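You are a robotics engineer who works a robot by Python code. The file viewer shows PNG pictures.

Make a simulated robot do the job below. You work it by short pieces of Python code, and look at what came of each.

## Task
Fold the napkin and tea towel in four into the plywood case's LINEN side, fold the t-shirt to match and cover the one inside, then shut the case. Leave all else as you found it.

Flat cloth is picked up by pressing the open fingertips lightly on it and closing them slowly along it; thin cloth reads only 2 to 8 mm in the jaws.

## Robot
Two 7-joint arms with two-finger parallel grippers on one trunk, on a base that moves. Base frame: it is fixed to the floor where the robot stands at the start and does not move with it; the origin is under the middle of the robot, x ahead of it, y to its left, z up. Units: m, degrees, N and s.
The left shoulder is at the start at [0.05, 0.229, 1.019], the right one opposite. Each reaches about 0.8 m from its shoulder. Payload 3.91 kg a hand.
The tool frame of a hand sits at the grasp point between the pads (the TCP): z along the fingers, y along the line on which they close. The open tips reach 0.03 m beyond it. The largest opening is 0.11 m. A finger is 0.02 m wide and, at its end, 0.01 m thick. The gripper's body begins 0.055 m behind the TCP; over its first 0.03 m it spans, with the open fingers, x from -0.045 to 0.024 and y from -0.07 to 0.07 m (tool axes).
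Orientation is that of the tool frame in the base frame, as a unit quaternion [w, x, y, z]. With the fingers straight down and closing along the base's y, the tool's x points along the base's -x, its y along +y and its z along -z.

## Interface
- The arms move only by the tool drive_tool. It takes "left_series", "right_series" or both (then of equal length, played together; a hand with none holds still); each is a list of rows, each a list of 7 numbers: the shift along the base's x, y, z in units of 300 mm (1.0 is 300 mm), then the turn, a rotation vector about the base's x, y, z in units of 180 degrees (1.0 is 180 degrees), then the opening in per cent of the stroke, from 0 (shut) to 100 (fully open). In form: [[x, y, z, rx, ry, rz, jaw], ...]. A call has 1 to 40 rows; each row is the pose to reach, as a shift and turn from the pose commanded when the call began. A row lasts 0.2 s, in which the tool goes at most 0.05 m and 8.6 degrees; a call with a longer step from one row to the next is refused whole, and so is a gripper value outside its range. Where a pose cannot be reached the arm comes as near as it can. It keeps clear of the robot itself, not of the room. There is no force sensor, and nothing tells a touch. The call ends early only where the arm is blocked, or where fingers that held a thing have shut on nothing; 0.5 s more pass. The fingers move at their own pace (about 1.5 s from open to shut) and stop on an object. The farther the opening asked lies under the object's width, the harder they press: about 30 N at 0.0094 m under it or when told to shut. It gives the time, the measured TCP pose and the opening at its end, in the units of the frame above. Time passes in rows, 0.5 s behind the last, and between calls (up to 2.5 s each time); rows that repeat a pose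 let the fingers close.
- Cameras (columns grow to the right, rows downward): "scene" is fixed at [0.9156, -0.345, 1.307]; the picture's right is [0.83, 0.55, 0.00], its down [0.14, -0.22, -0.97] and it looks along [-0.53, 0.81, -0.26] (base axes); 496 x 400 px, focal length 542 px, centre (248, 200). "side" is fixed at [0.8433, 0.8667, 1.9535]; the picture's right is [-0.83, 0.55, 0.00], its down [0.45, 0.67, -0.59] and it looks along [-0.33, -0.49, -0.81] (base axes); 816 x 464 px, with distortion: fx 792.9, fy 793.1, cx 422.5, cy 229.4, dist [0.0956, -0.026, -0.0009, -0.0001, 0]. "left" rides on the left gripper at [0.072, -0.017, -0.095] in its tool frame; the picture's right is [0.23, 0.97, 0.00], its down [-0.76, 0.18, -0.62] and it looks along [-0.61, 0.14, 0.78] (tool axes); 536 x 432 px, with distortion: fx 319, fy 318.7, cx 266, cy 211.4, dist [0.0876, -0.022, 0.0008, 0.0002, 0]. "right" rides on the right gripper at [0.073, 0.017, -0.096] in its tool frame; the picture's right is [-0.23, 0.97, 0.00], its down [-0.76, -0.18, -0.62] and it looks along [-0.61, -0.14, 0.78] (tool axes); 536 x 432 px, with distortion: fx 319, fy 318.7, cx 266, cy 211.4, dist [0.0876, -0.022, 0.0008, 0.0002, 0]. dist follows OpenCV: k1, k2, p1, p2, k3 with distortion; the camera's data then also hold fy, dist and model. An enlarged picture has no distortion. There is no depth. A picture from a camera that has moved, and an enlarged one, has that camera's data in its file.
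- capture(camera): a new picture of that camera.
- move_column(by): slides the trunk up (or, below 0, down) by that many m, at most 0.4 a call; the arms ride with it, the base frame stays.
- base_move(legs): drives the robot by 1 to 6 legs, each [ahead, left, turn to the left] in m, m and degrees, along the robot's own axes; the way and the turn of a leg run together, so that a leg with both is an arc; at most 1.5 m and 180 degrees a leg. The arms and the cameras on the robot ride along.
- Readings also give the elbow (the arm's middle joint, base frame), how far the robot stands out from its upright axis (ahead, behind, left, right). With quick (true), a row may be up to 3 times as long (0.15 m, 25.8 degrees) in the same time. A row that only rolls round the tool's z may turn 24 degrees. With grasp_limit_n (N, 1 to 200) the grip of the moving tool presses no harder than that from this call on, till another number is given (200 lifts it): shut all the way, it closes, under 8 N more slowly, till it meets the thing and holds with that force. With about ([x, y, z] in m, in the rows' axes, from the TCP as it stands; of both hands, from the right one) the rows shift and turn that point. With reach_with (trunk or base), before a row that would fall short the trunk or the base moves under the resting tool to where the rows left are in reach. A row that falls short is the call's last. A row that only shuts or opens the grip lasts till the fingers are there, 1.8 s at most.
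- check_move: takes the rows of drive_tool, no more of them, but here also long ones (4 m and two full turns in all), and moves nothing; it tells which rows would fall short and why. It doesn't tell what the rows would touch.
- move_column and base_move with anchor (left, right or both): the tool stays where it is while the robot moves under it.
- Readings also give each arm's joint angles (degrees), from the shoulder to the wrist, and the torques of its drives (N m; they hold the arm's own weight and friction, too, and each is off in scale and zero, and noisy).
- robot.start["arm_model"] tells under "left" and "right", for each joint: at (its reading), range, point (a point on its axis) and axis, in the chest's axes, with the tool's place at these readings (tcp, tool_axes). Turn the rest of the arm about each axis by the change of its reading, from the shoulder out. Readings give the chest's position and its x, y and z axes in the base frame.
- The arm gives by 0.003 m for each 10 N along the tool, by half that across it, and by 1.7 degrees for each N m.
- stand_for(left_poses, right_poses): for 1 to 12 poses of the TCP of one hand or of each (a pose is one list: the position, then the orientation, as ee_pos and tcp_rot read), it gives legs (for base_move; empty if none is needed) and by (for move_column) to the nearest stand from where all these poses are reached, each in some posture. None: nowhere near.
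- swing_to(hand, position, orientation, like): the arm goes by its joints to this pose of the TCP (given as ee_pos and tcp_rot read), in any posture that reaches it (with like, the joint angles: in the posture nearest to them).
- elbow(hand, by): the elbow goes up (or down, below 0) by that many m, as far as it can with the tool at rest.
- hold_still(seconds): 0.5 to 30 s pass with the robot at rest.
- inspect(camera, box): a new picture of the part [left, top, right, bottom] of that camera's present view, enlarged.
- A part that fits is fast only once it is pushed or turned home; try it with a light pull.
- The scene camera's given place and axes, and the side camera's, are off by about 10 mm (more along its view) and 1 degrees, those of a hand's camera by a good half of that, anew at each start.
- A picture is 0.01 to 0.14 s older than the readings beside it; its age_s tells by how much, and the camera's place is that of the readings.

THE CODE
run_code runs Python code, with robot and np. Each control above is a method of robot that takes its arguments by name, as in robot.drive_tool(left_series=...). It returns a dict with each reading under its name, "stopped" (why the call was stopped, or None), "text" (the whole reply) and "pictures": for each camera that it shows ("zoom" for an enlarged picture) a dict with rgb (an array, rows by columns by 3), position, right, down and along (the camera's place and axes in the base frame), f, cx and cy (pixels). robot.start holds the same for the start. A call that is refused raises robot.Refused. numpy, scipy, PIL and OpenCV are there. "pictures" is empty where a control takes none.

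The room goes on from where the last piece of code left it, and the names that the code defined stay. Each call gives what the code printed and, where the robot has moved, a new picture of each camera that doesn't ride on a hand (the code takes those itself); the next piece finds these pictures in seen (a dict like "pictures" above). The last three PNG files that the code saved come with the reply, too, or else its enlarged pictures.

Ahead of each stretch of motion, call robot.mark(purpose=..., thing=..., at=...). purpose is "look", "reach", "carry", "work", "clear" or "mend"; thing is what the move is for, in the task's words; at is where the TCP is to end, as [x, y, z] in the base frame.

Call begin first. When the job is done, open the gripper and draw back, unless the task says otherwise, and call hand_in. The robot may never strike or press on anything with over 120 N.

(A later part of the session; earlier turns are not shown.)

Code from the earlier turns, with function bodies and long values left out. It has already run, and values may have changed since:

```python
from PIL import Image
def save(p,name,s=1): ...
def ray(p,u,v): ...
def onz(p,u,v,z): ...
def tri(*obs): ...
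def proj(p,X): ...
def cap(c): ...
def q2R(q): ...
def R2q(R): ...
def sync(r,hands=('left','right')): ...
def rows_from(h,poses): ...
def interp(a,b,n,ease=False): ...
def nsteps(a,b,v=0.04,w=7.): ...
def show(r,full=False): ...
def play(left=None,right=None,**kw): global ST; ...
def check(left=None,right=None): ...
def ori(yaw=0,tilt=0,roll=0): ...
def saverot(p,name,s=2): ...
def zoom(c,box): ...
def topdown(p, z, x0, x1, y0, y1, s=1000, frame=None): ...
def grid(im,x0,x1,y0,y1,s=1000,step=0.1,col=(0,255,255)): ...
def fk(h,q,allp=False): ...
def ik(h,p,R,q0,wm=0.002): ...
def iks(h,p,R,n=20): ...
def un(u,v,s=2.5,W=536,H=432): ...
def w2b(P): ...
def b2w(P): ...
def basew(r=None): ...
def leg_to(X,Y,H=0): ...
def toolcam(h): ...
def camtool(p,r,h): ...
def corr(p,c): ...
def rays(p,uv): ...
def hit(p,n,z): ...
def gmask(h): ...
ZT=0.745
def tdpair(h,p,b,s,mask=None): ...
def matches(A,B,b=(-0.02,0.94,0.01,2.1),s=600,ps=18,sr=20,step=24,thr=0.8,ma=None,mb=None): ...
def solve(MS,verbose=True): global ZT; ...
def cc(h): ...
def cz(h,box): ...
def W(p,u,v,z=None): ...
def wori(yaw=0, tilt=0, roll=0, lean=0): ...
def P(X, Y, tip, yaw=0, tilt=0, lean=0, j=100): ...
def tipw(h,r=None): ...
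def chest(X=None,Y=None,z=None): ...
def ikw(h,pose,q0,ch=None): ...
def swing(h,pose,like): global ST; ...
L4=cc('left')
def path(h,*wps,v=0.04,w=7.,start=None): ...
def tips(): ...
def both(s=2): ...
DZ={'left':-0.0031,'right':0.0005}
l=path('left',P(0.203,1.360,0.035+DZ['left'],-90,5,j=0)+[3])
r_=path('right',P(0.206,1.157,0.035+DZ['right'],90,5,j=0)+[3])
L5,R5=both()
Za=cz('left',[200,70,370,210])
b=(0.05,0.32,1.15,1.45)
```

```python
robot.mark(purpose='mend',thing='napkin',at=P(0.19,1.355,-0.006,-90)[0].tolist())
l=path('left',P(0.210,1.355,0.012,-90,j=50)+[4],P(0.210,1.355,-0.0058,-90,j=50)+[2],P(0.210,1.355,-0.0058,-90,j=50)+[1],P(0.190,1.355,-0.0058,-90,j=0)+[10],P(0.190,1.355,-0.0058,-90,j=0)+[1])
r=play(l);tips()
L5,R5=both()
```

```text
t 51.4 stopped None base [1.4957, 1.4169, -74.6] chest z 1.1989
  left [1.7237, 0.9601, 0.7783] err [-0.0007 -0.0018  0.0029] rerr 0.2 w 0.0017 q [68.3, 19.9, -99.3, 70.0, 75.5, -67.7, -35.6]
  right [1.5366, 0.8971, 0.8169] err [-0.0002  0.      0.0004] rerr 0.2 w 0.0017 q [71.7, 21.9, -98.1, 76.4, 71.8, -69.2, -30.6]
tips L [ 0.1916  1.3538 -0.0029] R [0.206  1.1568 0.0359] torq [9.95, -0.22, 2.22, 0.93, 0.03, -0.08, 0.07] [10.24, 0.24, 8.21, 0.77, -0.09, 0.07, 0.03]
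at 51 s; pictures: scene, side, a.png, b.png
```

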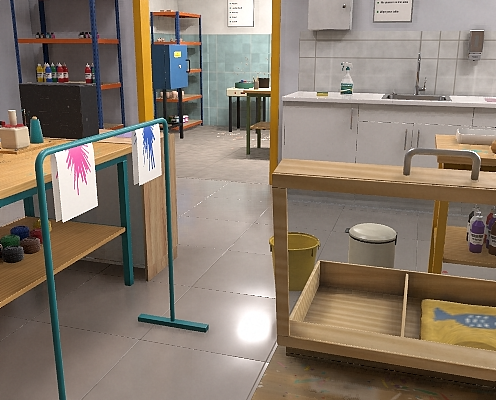

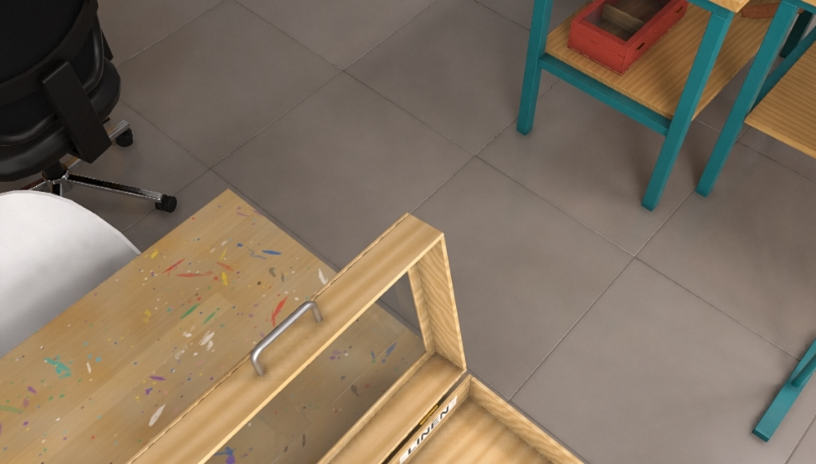

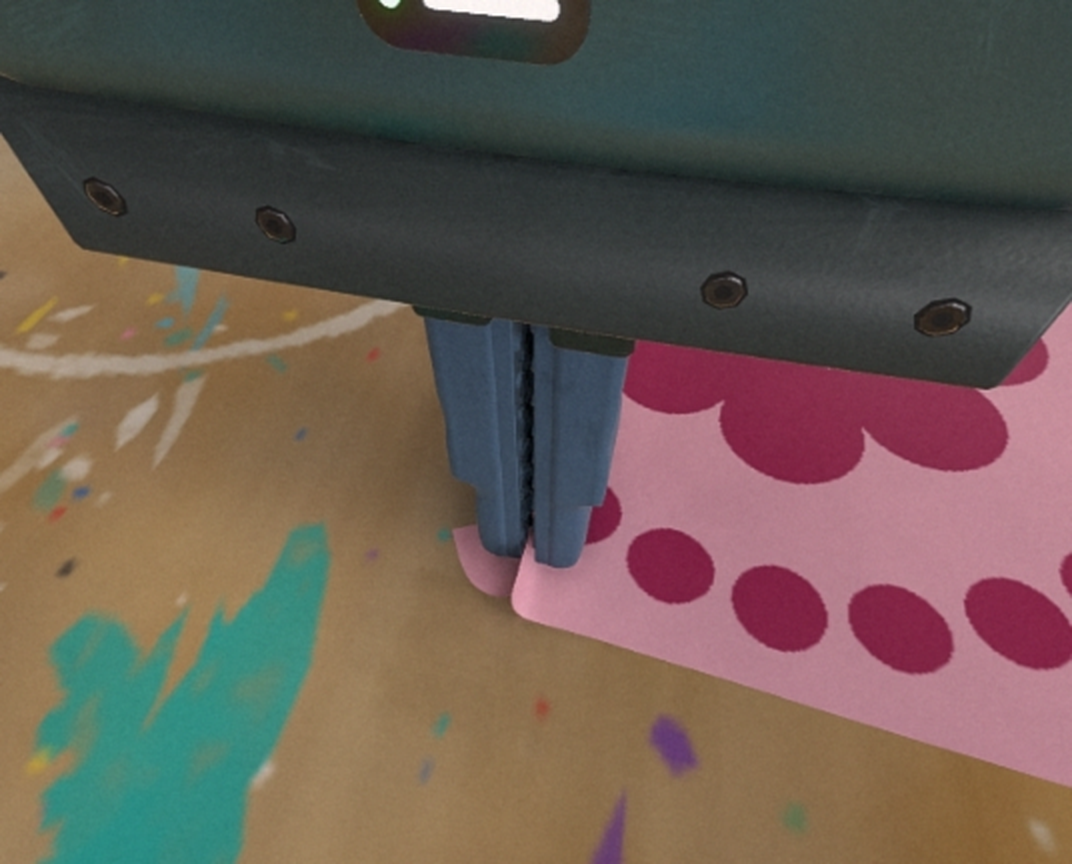

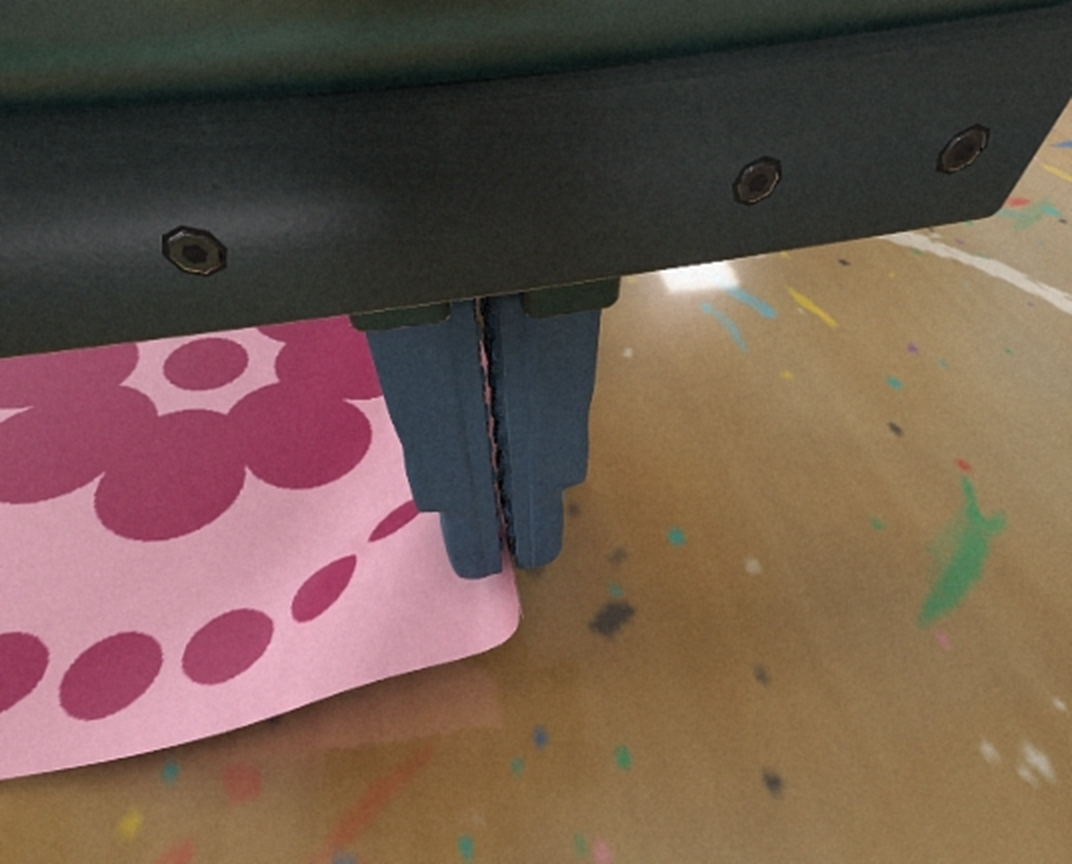

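```python
b=(-0.02,0.30,1.08,1.42)
Image.fromarray(np.hstack([grid(topdown(p,ZT,*b,s=2000,frame=w2b),*b,s=2000,step=0.05) for p in (L5,R5)])).save('b.png')
for uv in [(520,615),(1070,786),(670,566),(779,608),(901,629),(1020,623)]: print(W(L5,*un(*uv,2)))
for uv in [(0,778),(111,674),(227,646),(206,363)]: print(W(R5,*un(*uv,2)))
```

```text
[0.1888 1.3782 0.7512]
[0.0865 1.3864 0.7512]
[0.1583 1.3594 0.7512]
[0.1347 1.3642 0.7512]
[0.1106 1.3631 0.7512]
[0.0874 1.3561 0.7512]
[0.1002 1.1373 0.7512]
[0.1164 1.1555 0.7512]
[0.1405 1.1572 0.7512]
[0.1255 1.2603 0.7512]
at 51 s; pictures: b.png
```

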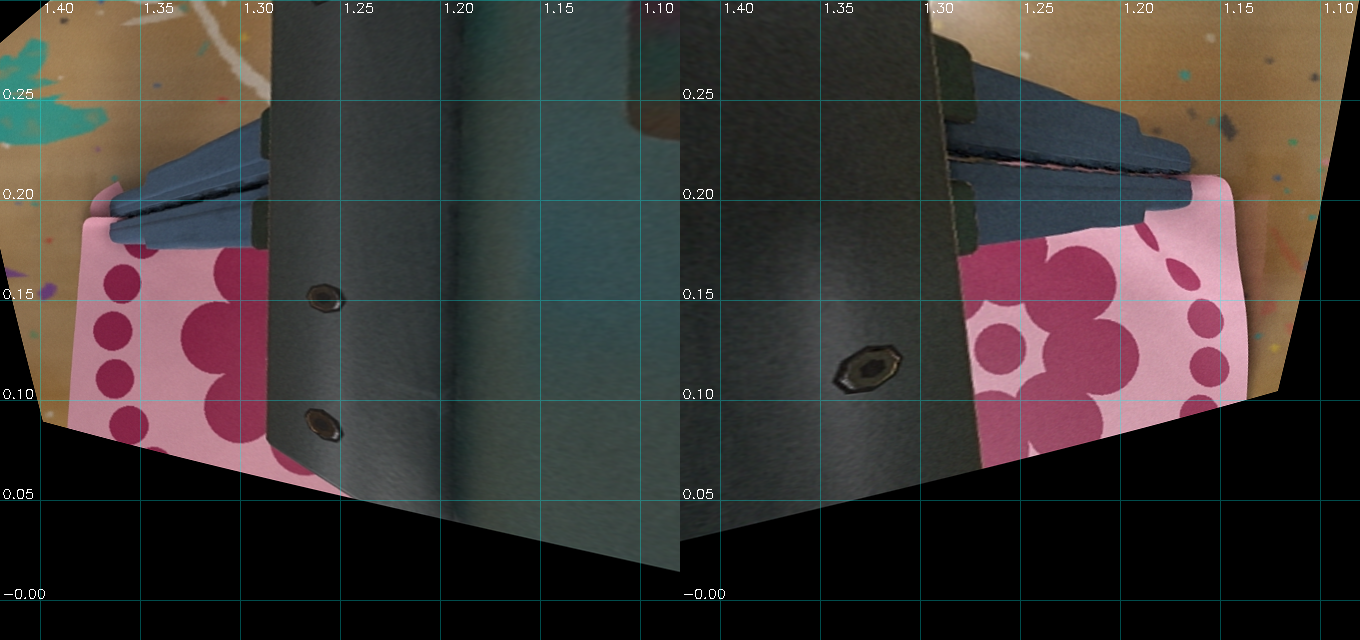

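```python
def arc(h,c,d,r,th0,n,yaw,tl0,tl1,hend,k=0.88,lean=0):
    out=[]
    for i in range(1,n+1):
        t=i/n;th=np.radians(th0+(180-th0)*t)
        xy=np.array(c)+np.array(d)*r*np.cos(th)
        out.append(P(xy[0],xy[1],k*r*np.sin(th)+hend*t+DZ[h],yaw,tl0+(tl1-tl0)*t,lean,j=0))
    return out
d=np.array([np.cos(np.radians(-4.6)),np.sin(np.radians(-4.6))])
l=arc('left',(0.1338,1.3585),d,0.058,12,12,-90,0,28,0.012)
r_=arc('right',(0.1164,1.165),d,0.099,22,12,90,5,28,0.010)
robot.mark(purpose='work',thing='napkin',at=l[-1][0].tolist())
r=play(l,r_);tips()
L5,R5=both()
```

```text
t 54.3 stopped None base [1.4957, 1.4169, -74.6] chest z 1.1989
  left [1.6985, 1.0875, 0.7866] err [-0.0002 -0.0002  0.0001] rerr 0.2 w 0.0017 q [62.2, 34.4, -111.0, 115.9, 22.1, -73.9, 12.0]
  right [1.4998, 1.0937, 0.7882] err [-0.0001 -0.0003  0.0001] rerr 0.2 w 0.0017 q [61.0, 27.4, -116.4, 121.2, 18.6, -83.1, 22.4]
tips L [0.076  1.363  0.0089] R [0.018  1.1729 0.0105] torq [8.71, 0.14, 3.22, 2.41, -0.53, -0.15, 0.0] [6.49, 0.62, 6.35, 3.74, -0.47, -0.33, 0.05]
at 54 s; pictures: scene, side, a.png, b.png
```

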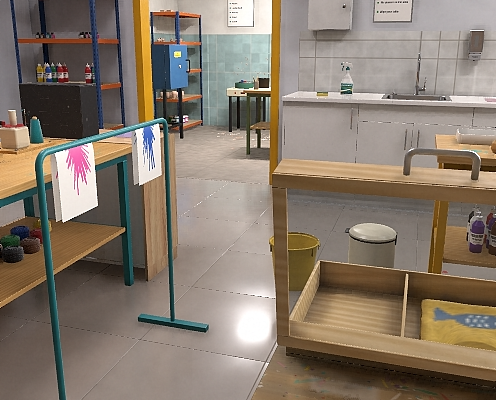

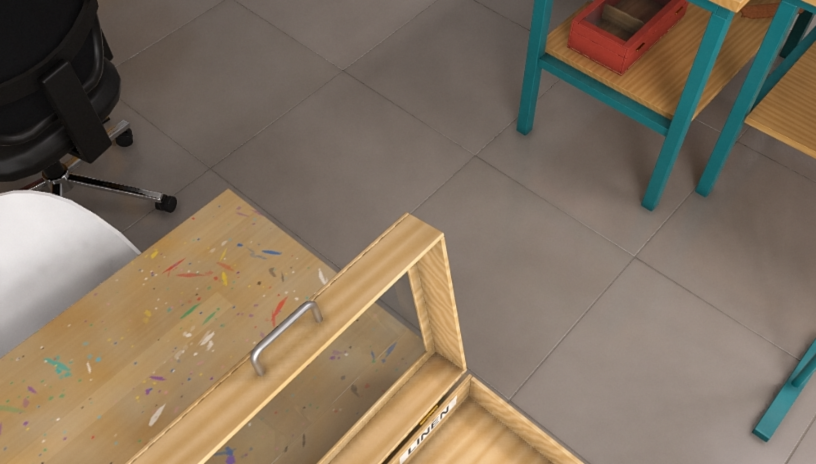

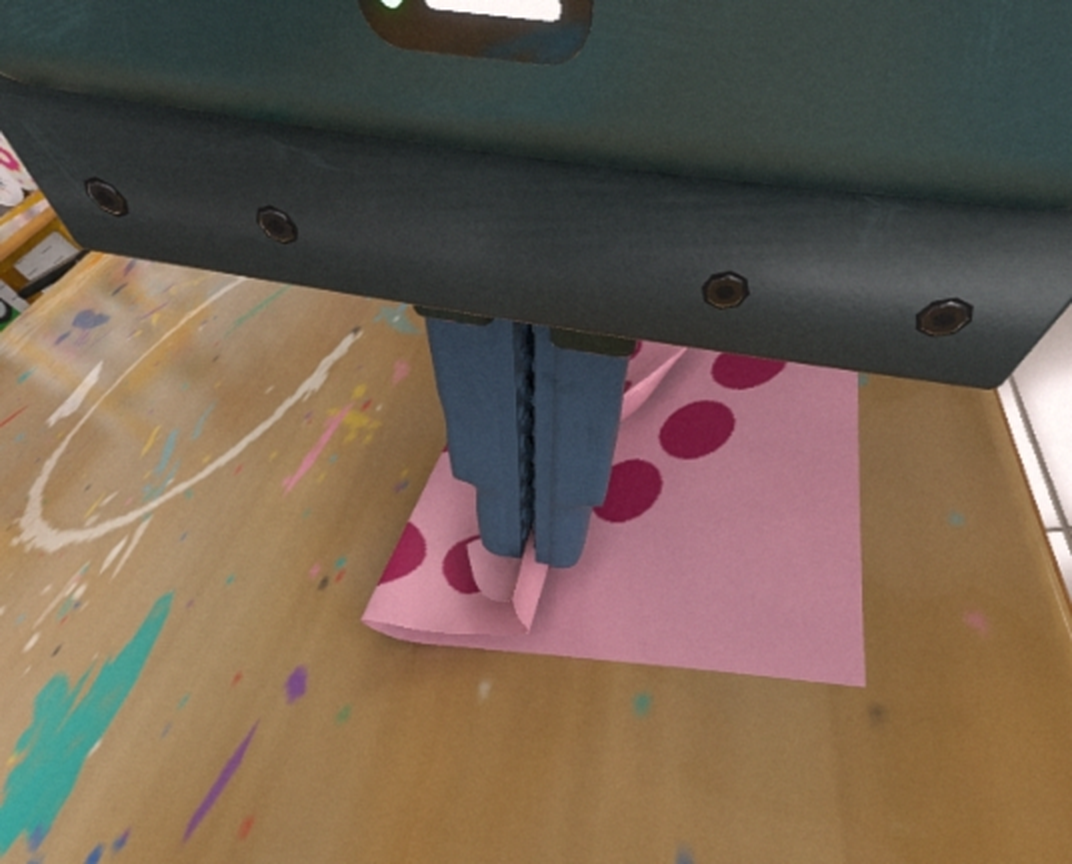

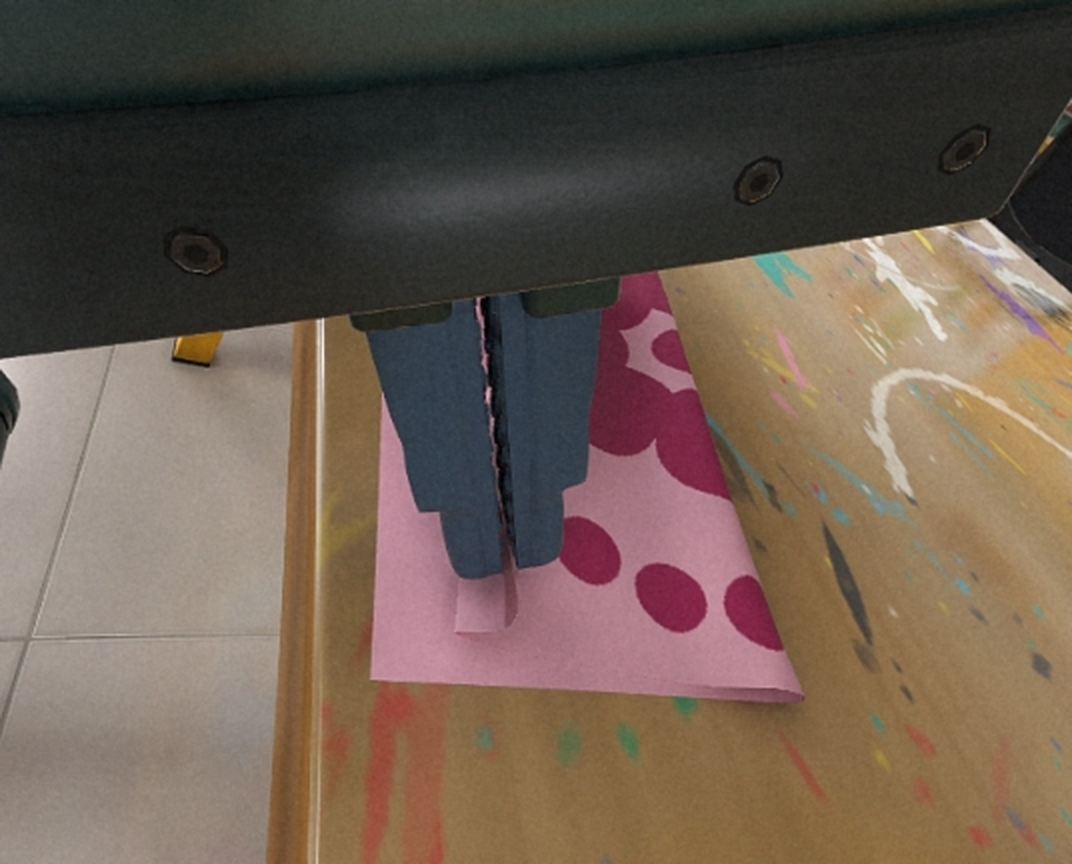

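```python
l=path('left',P(0.074,1.363,0.011,-90,28,j=16)+[2],P(0.005,1.367,0.014,-90,28,j=20)+[6],P(-0.01,1.385,0.10,-90,10,j=60)+[4],P(0.0,1.40,0.15,-90,0,j=100)+[3])
r_=path('right',P(0.017,1.173,0.013,90,28,j=16)+[2],P(-0.025,1.176,0.016,90,28,j=20)+[6],P(-0.02,1.14,0.10,90,10,j=60)+[4],P(0.0,1.12,0.15,90,0,j=100)+[3])
robot.mark(purpose='clear',thing='napkin',at=l[-1][0].tolist())
r=play(l,r_);tips()
L5,R5=both()
b=(-0.06,0.20,1.08,1.44)
Image.fromarray(np.vstack([grid(topdown(p,ZT,*b,s=2000,frame=w2b),*b,s=2000,step=0.05) for p in (L5,R5)])).save('c.png')
```

```text
t 57.9 stopped None base [1.4957, 1.4169, -74.6] chest z 1.1984
  left [1.7181, 1.1577, 0.9321] err [0.0001 0.0006 0.0009] rerr 0.3 w 0.1097 q [79.5, 47.5, -96.3, 132.4, 75.3, -84.6, -4.2]
  right [1.4476, 1.0832, 0.9319] err [-0.0002 -0.0005  0.0007] rerr 0.2 w 0.1097 q [80.5, 44.0, -97.3, 131.4, 75.6, -84.3, -1.2]
tips L [-0.0007  1.4002  0.1509] R [0.0004 1.1196 0.1507] torq [9.12, -0.04, 3.57, 0.69, 0.0, -0.12, -0.02] [6.72, -0.15, 6.84, 1.28, -0.08, -0.1, 0.07]
at 58 s; pictures: scene, side, a.png, b.png, c.png
```

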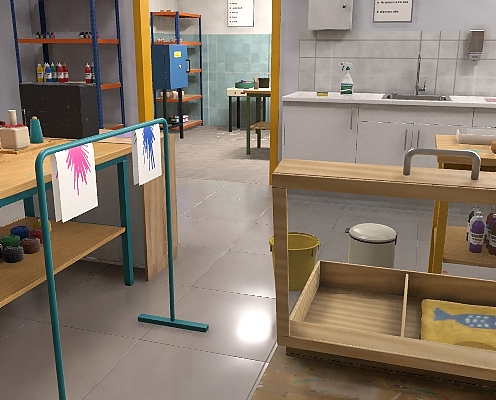

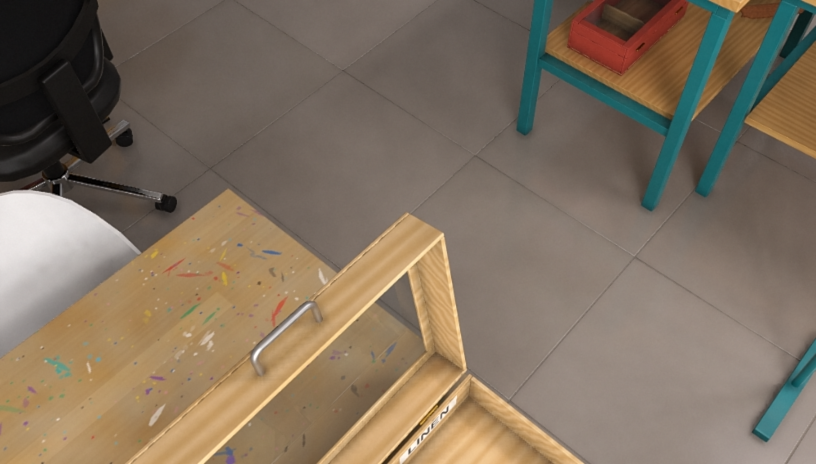

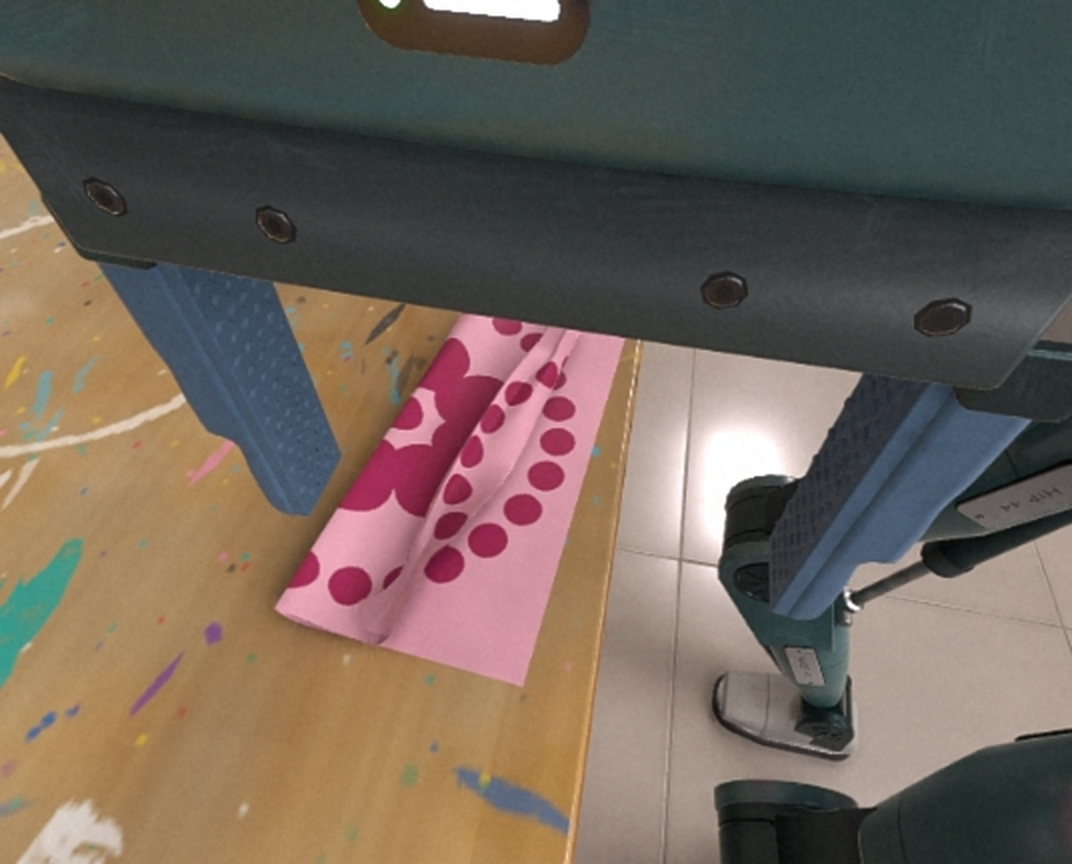

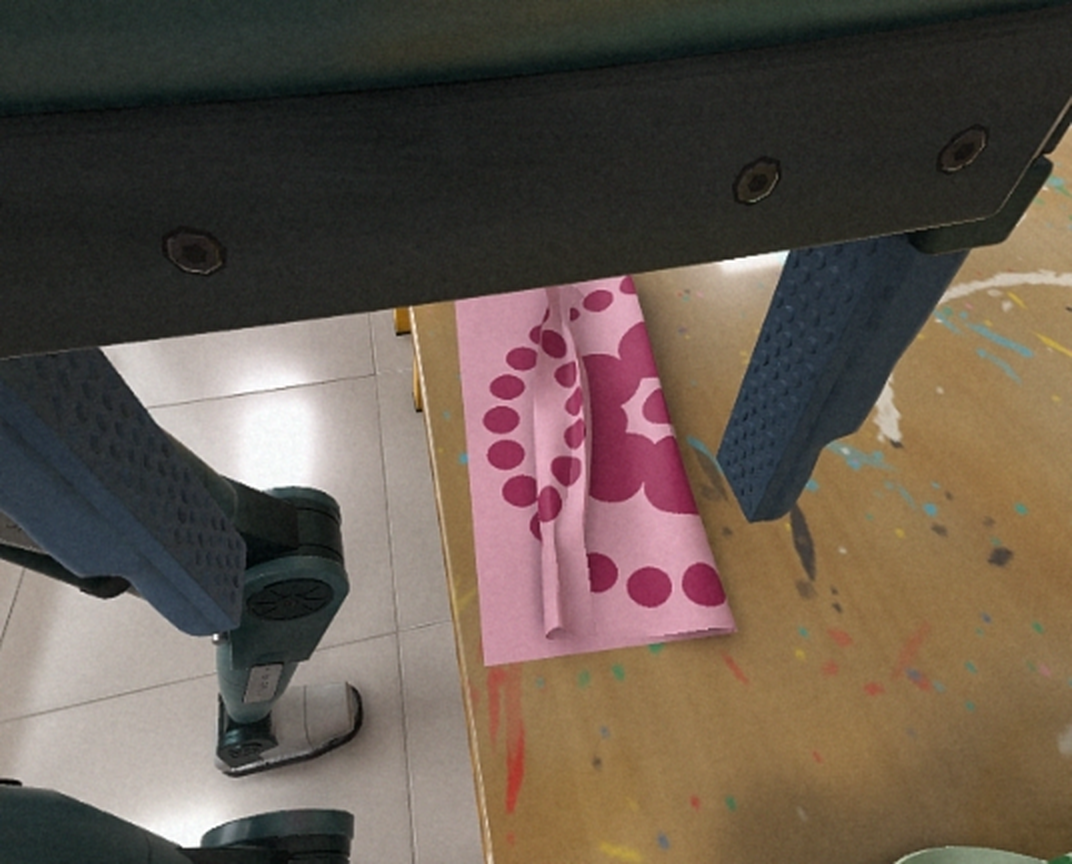

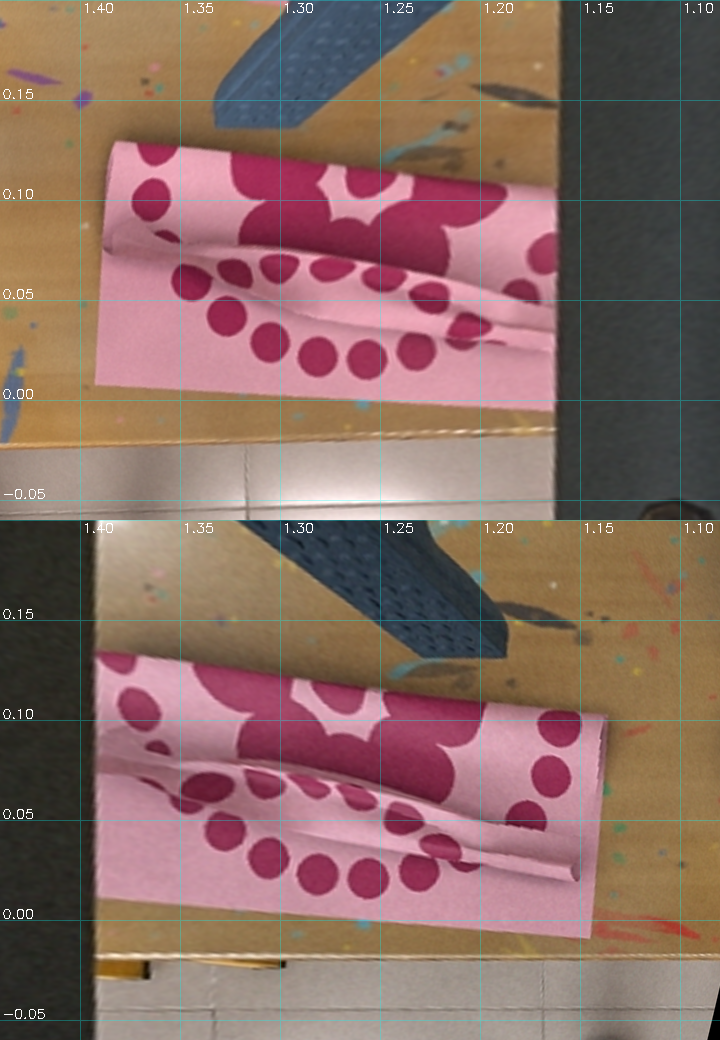

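```python
Za=cz('left',[250,80,410,220]);saverot(Za,'a.png',2)
Zb=cz('right',[160,90,320,230]);saverot(Zb,'b.png',2)
Zc=cz('left',[220,150,380,280]);saverot(Zc,'c.png',2)
```

```text
at 58 s; pictures: a.png, b.png, c.png
```

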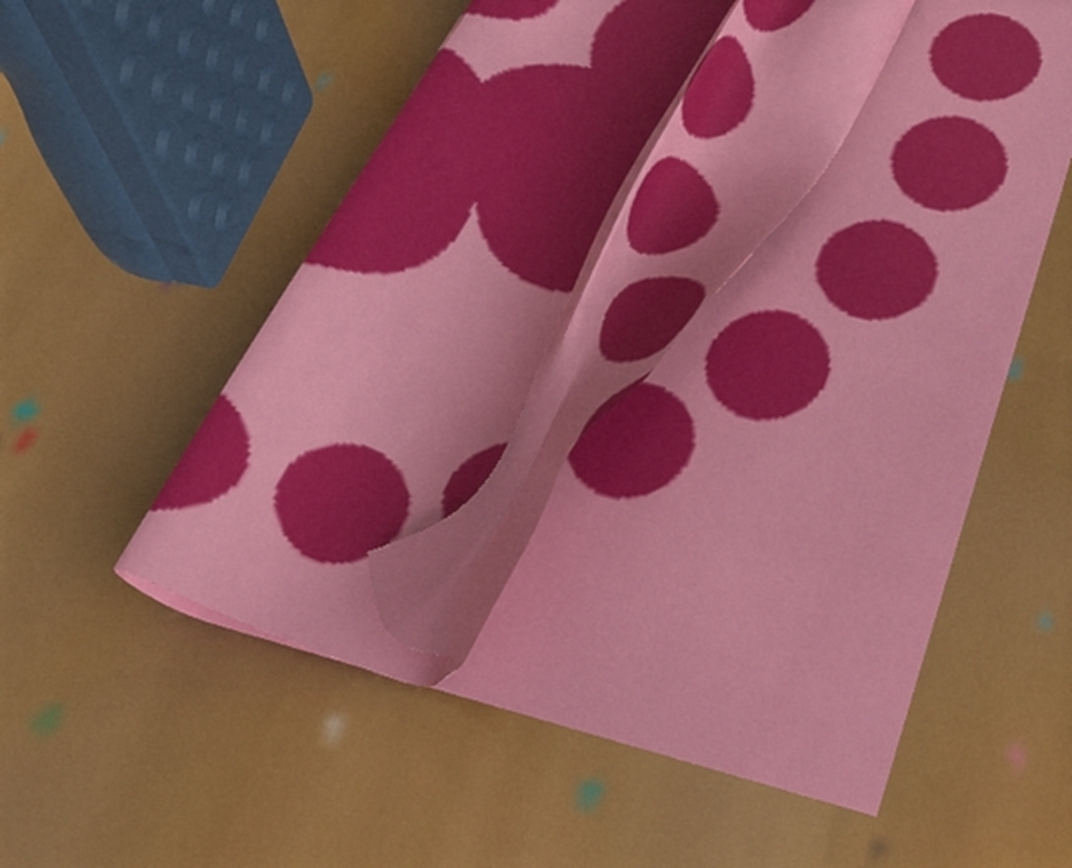

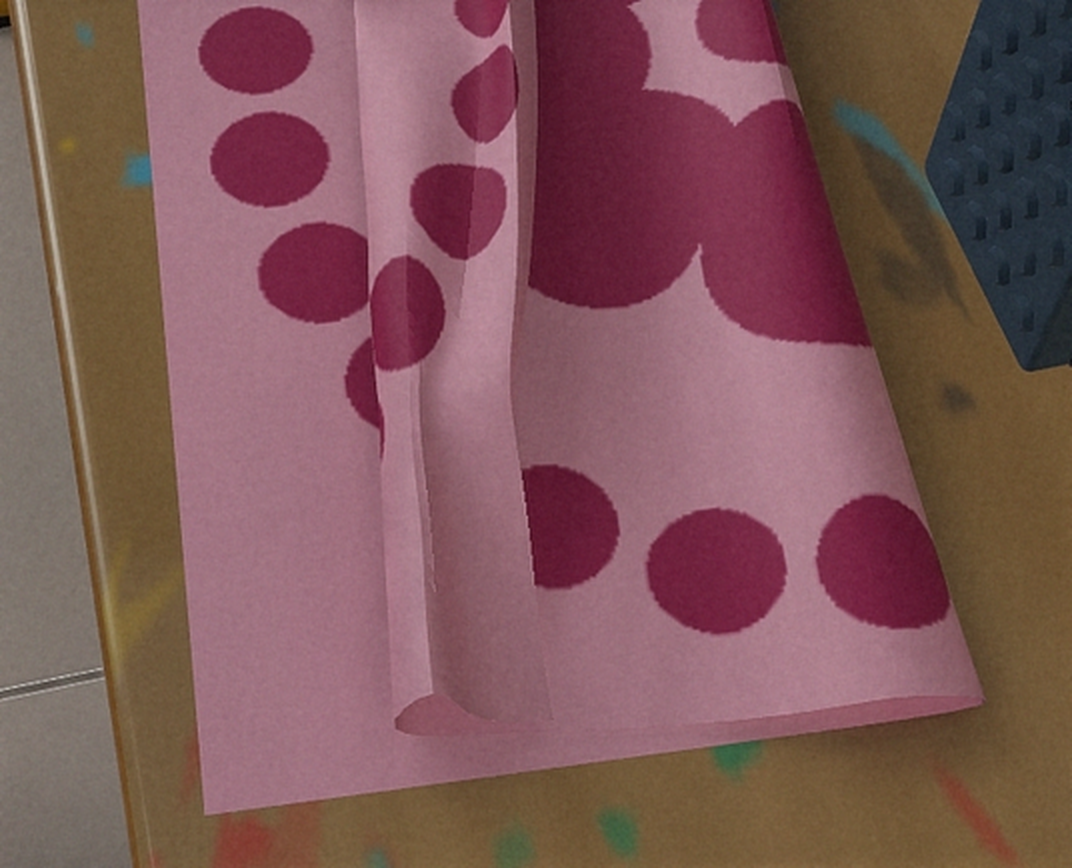

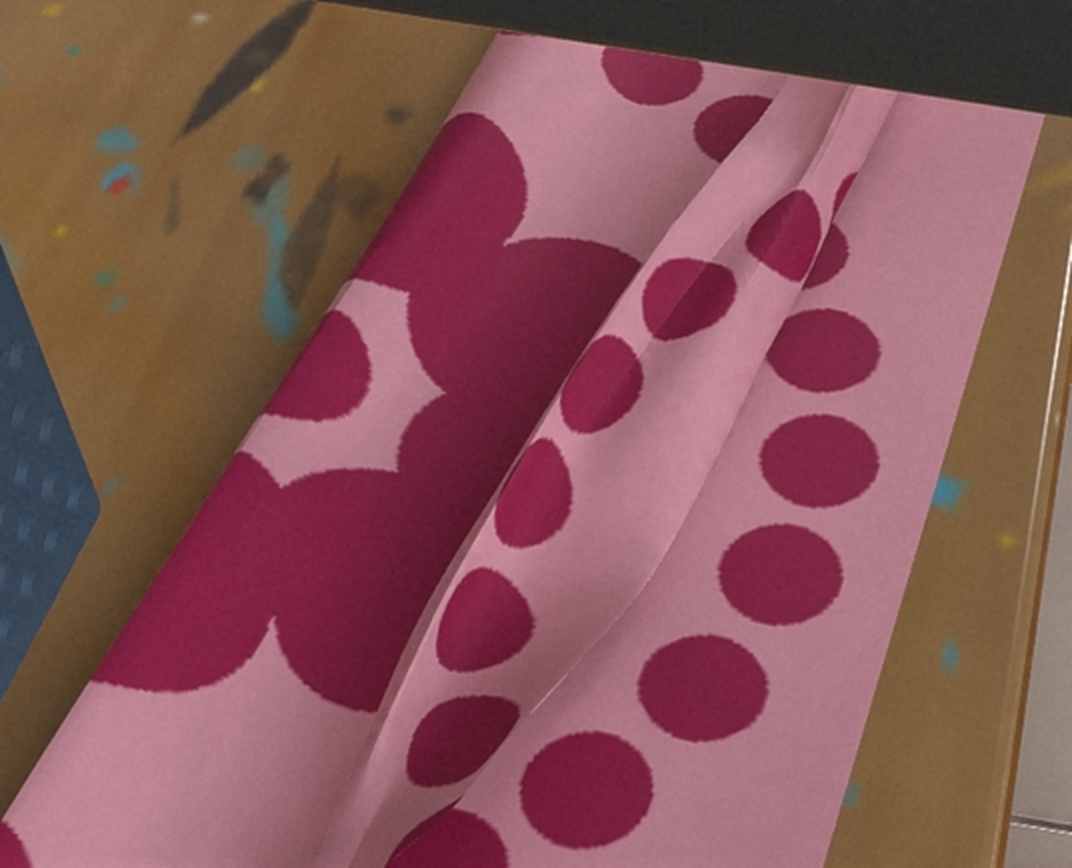

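```python
l=path('left',P(0.108,1.345,0.05,-90,j=0)+[6],P(0.108,1.345,0.006,-90,j=0)+[2],P(0.108,1.345,-0.0035,-90,j=0)+[2])
r_=path('right',P(0.087,1.185,0.05,90,j=0)+[6],P(0.087,1.185,0.008,90,j=0)+[2],P(0.087,1.185,0.0,90,j=0)+[2])
robot.mark(purpose='mend',thing='napkin',at=l[-1][0].tolist())
r=play(l,r_);tips()
L5,R5=both()
```

```text
t 60.2 stopped None base [1.4957, 1.4169, -74.6] chest z 1.1988
  left [1.6936, 1.0384, 0.779] err [ 0.0003 -0.      0.0013] rerr 0.2 w 0.0 q [66.6, 26.5, -101.7, 91.2, 67.3, -69.4, -19.1]
  right [1.5335, 1.0166, 0.7828] err [ 0.0001 -0.0001  0.0016] rerr 0.4 w 0.0 q [67.0, 23.7, -103.2, 94.3, 65.7, -70.4, -12.6]
tips L [ 0.1081  1.3453 -0.0022] R [0.0873 1.1851 0.0016] torq [9.95, -0.34, 3.22, 1.54, -0.04, 0.08, 0.08] [7.83, 0.27, 6.75, 1.22, -0.09, 0.2, 0.07]
at 60 s; pictures: scene, side, a.png, b.png
```

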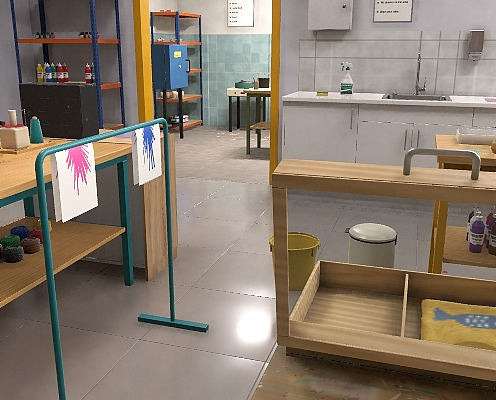

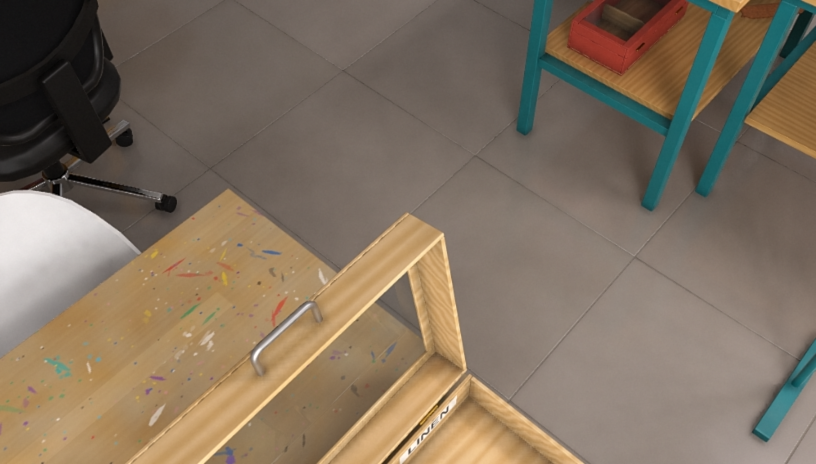

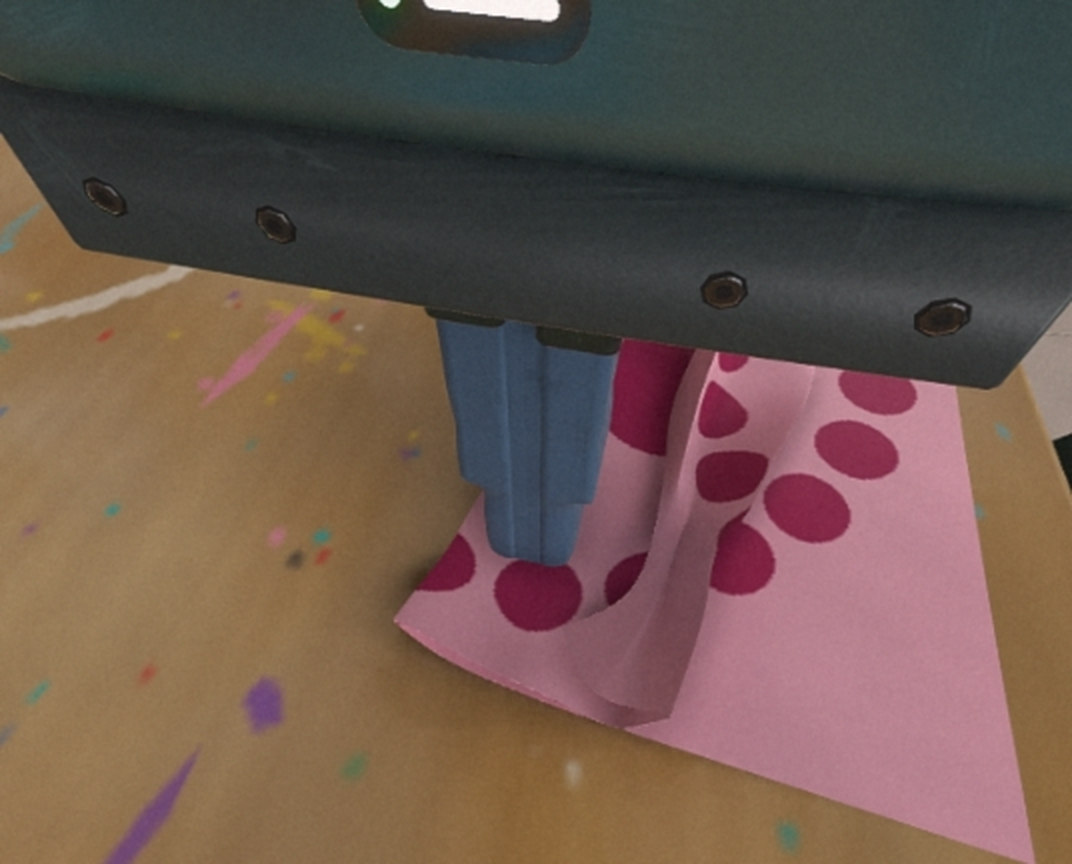

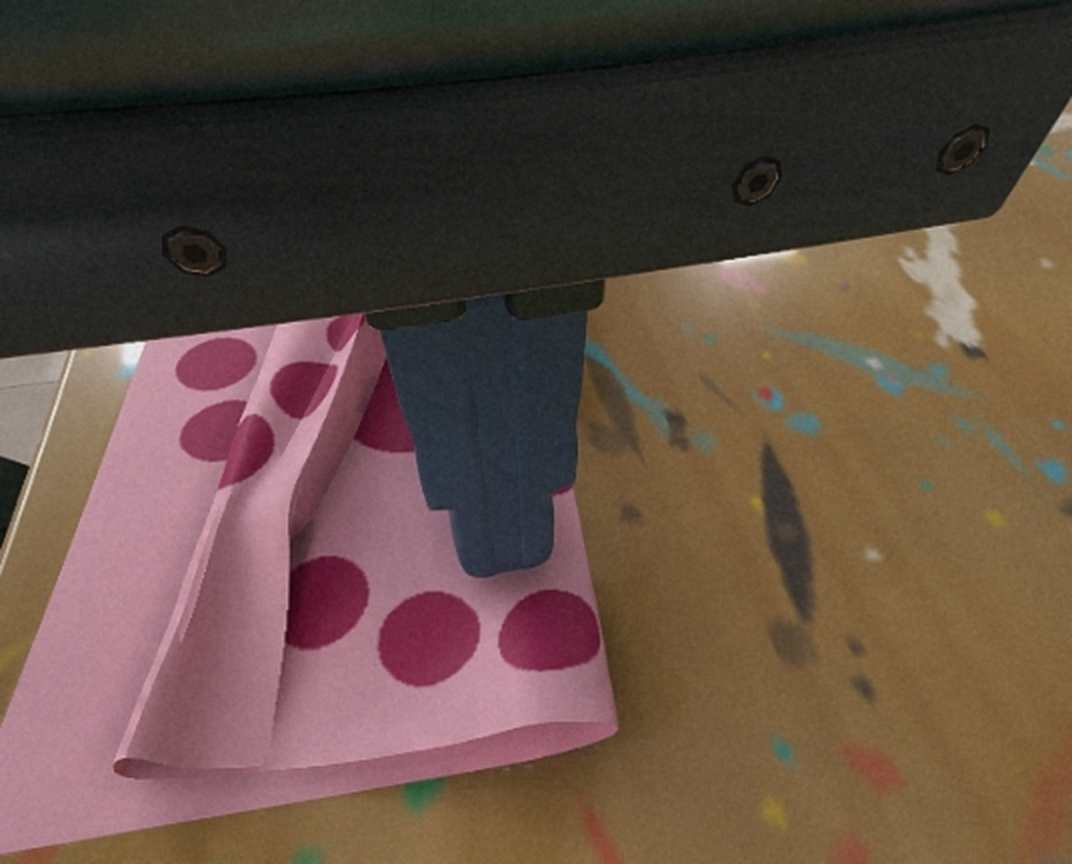

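```python
l=path('left',P(0.059,1.347,-0.0035,-90,j=89)+[13])
r_=path('right',P(0.0445,1.187,0.0,90,j=77)+[13])
robot.mark(purpose='mend',thing='napkin',at=l[-1][0].tolist())
r=play(l,r_);tips()
L5,R5=both()
```

```text
t 63.1 stopped None base [1.4957, 1.4169, -74.6] chest z 1.1986
  left [1.6822, 1.0853, 0.7796] err [-0.0001 -0.0009  0.0019] rerr 0.5 w 0.0976 q [64.9, 29.9, -103.0, 101.5, 62.6, -70.6, -11.3]
  right [1.5251, 1.0572, 0.7831] err [ 0.001  -0.0011  0.0019] rerr 0.0 w 0.0843 q [65.5, 25.3, -104.3, 102.2, 61.8, -72.0, -5.7]
tips L [ 0.0597  1.3465 -0.0016] R [0.0458 1.1876 0.0019] torq [8.57, 0.28, 2.49, 1.54, 0.02, -0.19, -0.01] [6.34, 0.05, 5.33, 2.08, -0.05, -0.21, 0.09]
at 63 s; pictures: scene, side, a.png, b.png
```

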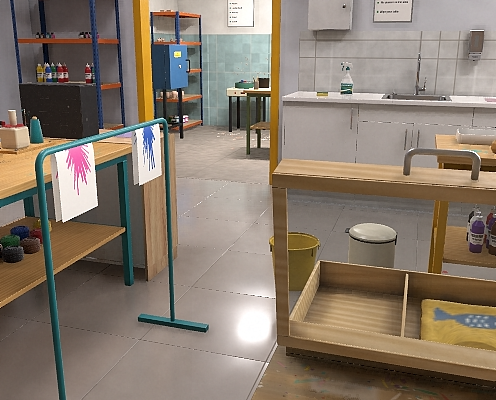

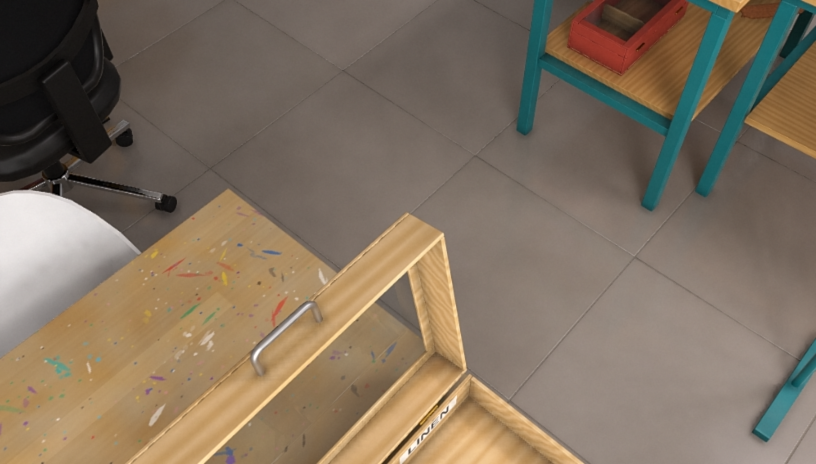

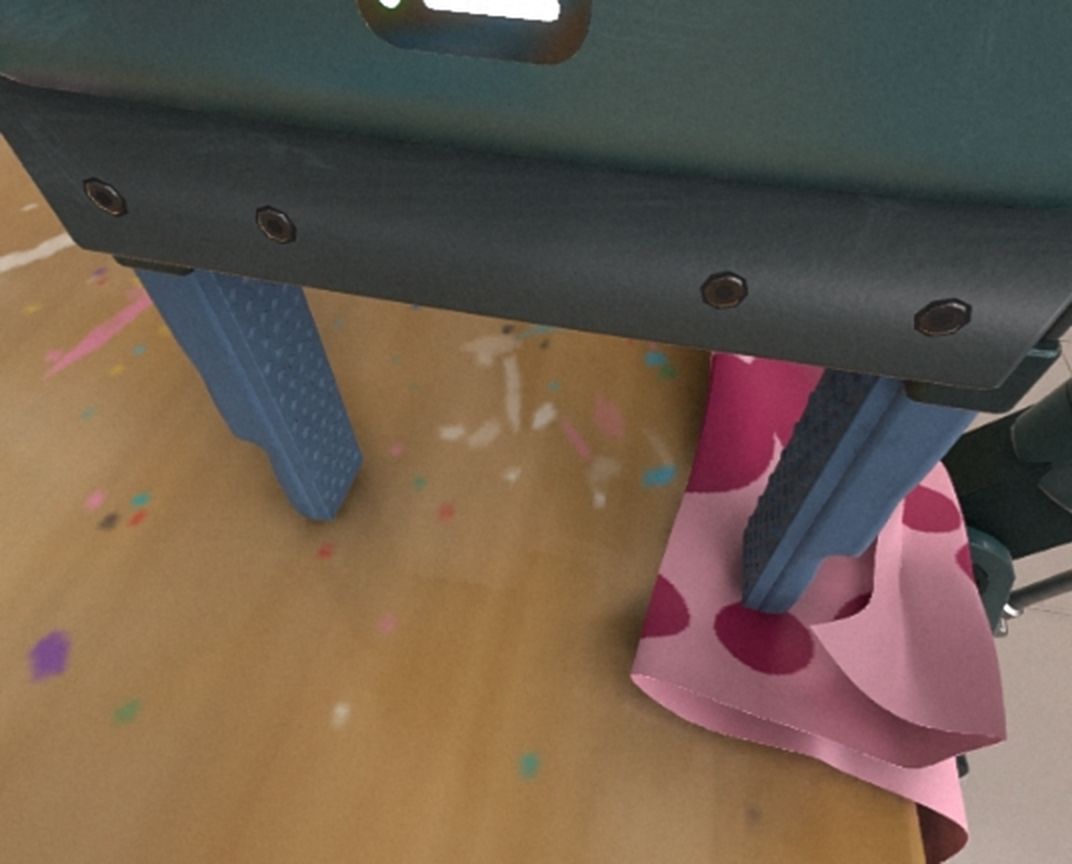

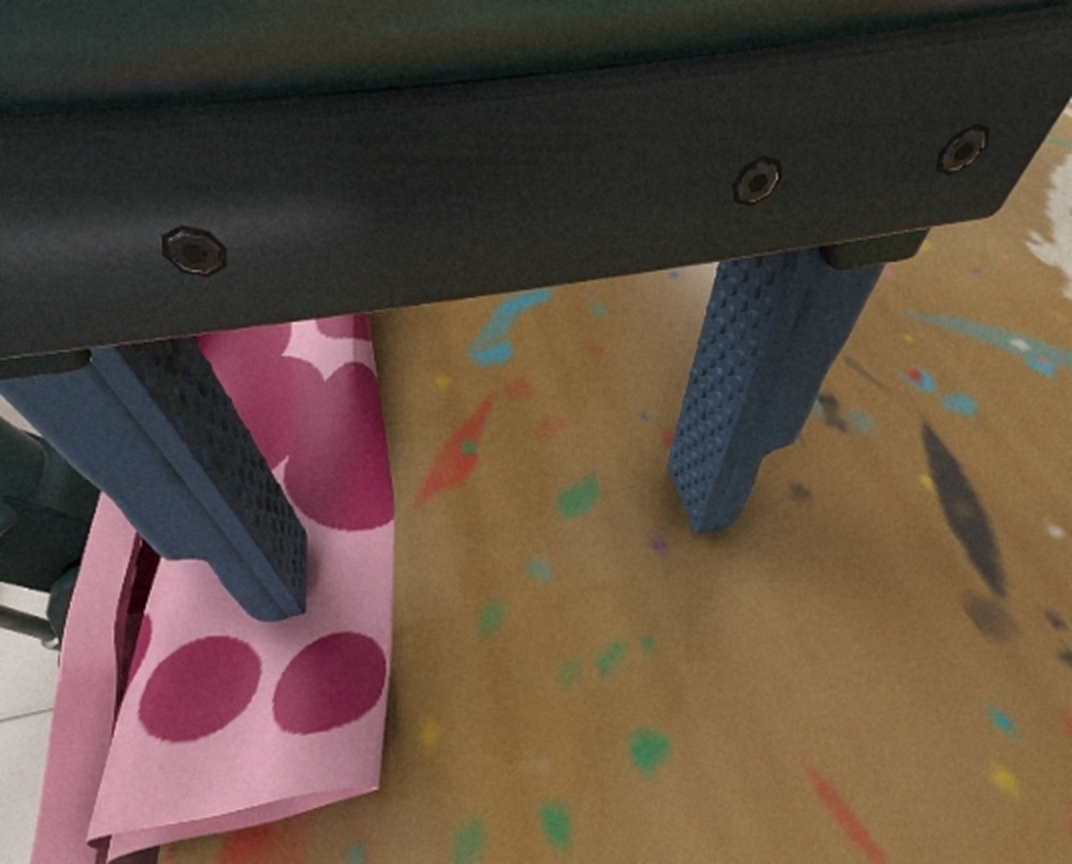

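```python
l=path('left',P(0.064,1.347,-0.003,-90,1.5,j=89)+[1],P(0.22,1.347,-0.003,-90,1.5,j=89)+[10])
r_=path('right',P(0.0495,1.187,0.0005,90,1.5,j=77)+[1],P(0.222,1.187,0.0005,90,1.5,j=77)+[10])
robot.mark(purpose='mend',thing='napkin',at=l[-1][0].tolist())
r=play(l,r_);tips()
L5,R5=both()
```

```text
t 65.9 stopped None base [1.4957, 1.4169, -74.6] chest z 1.1996
  left [1.7243, 0.9328, 0.7795] err [-0.0001  0.0012  0.0014] rerr 0.6 w 0.0978 q [67.5, 15.9, -96.4, 61.5, 75.5, -68.1, -40.3]
  right [1.5703, 0.8884, 0.7834] err [-0.0002  0.0007  0.0018] rerr 0.3 w 0.0847 q [67.8, 11.3, -96.5, 58.3, 75.4, -68.9, -38.9]
tips L [ 0.2186  1.3471 -0.0017] R [0.2212 1.1871 0.0022] torq [12.81, -0.01, 2.94, -0.06, -0.43, 0.17, -0.05] [10.09, 0.46, 5.7, 0.19, -0.47, 0.18, 0.05]
at 66 s; pictures: scene, side, a.png, b.png
```

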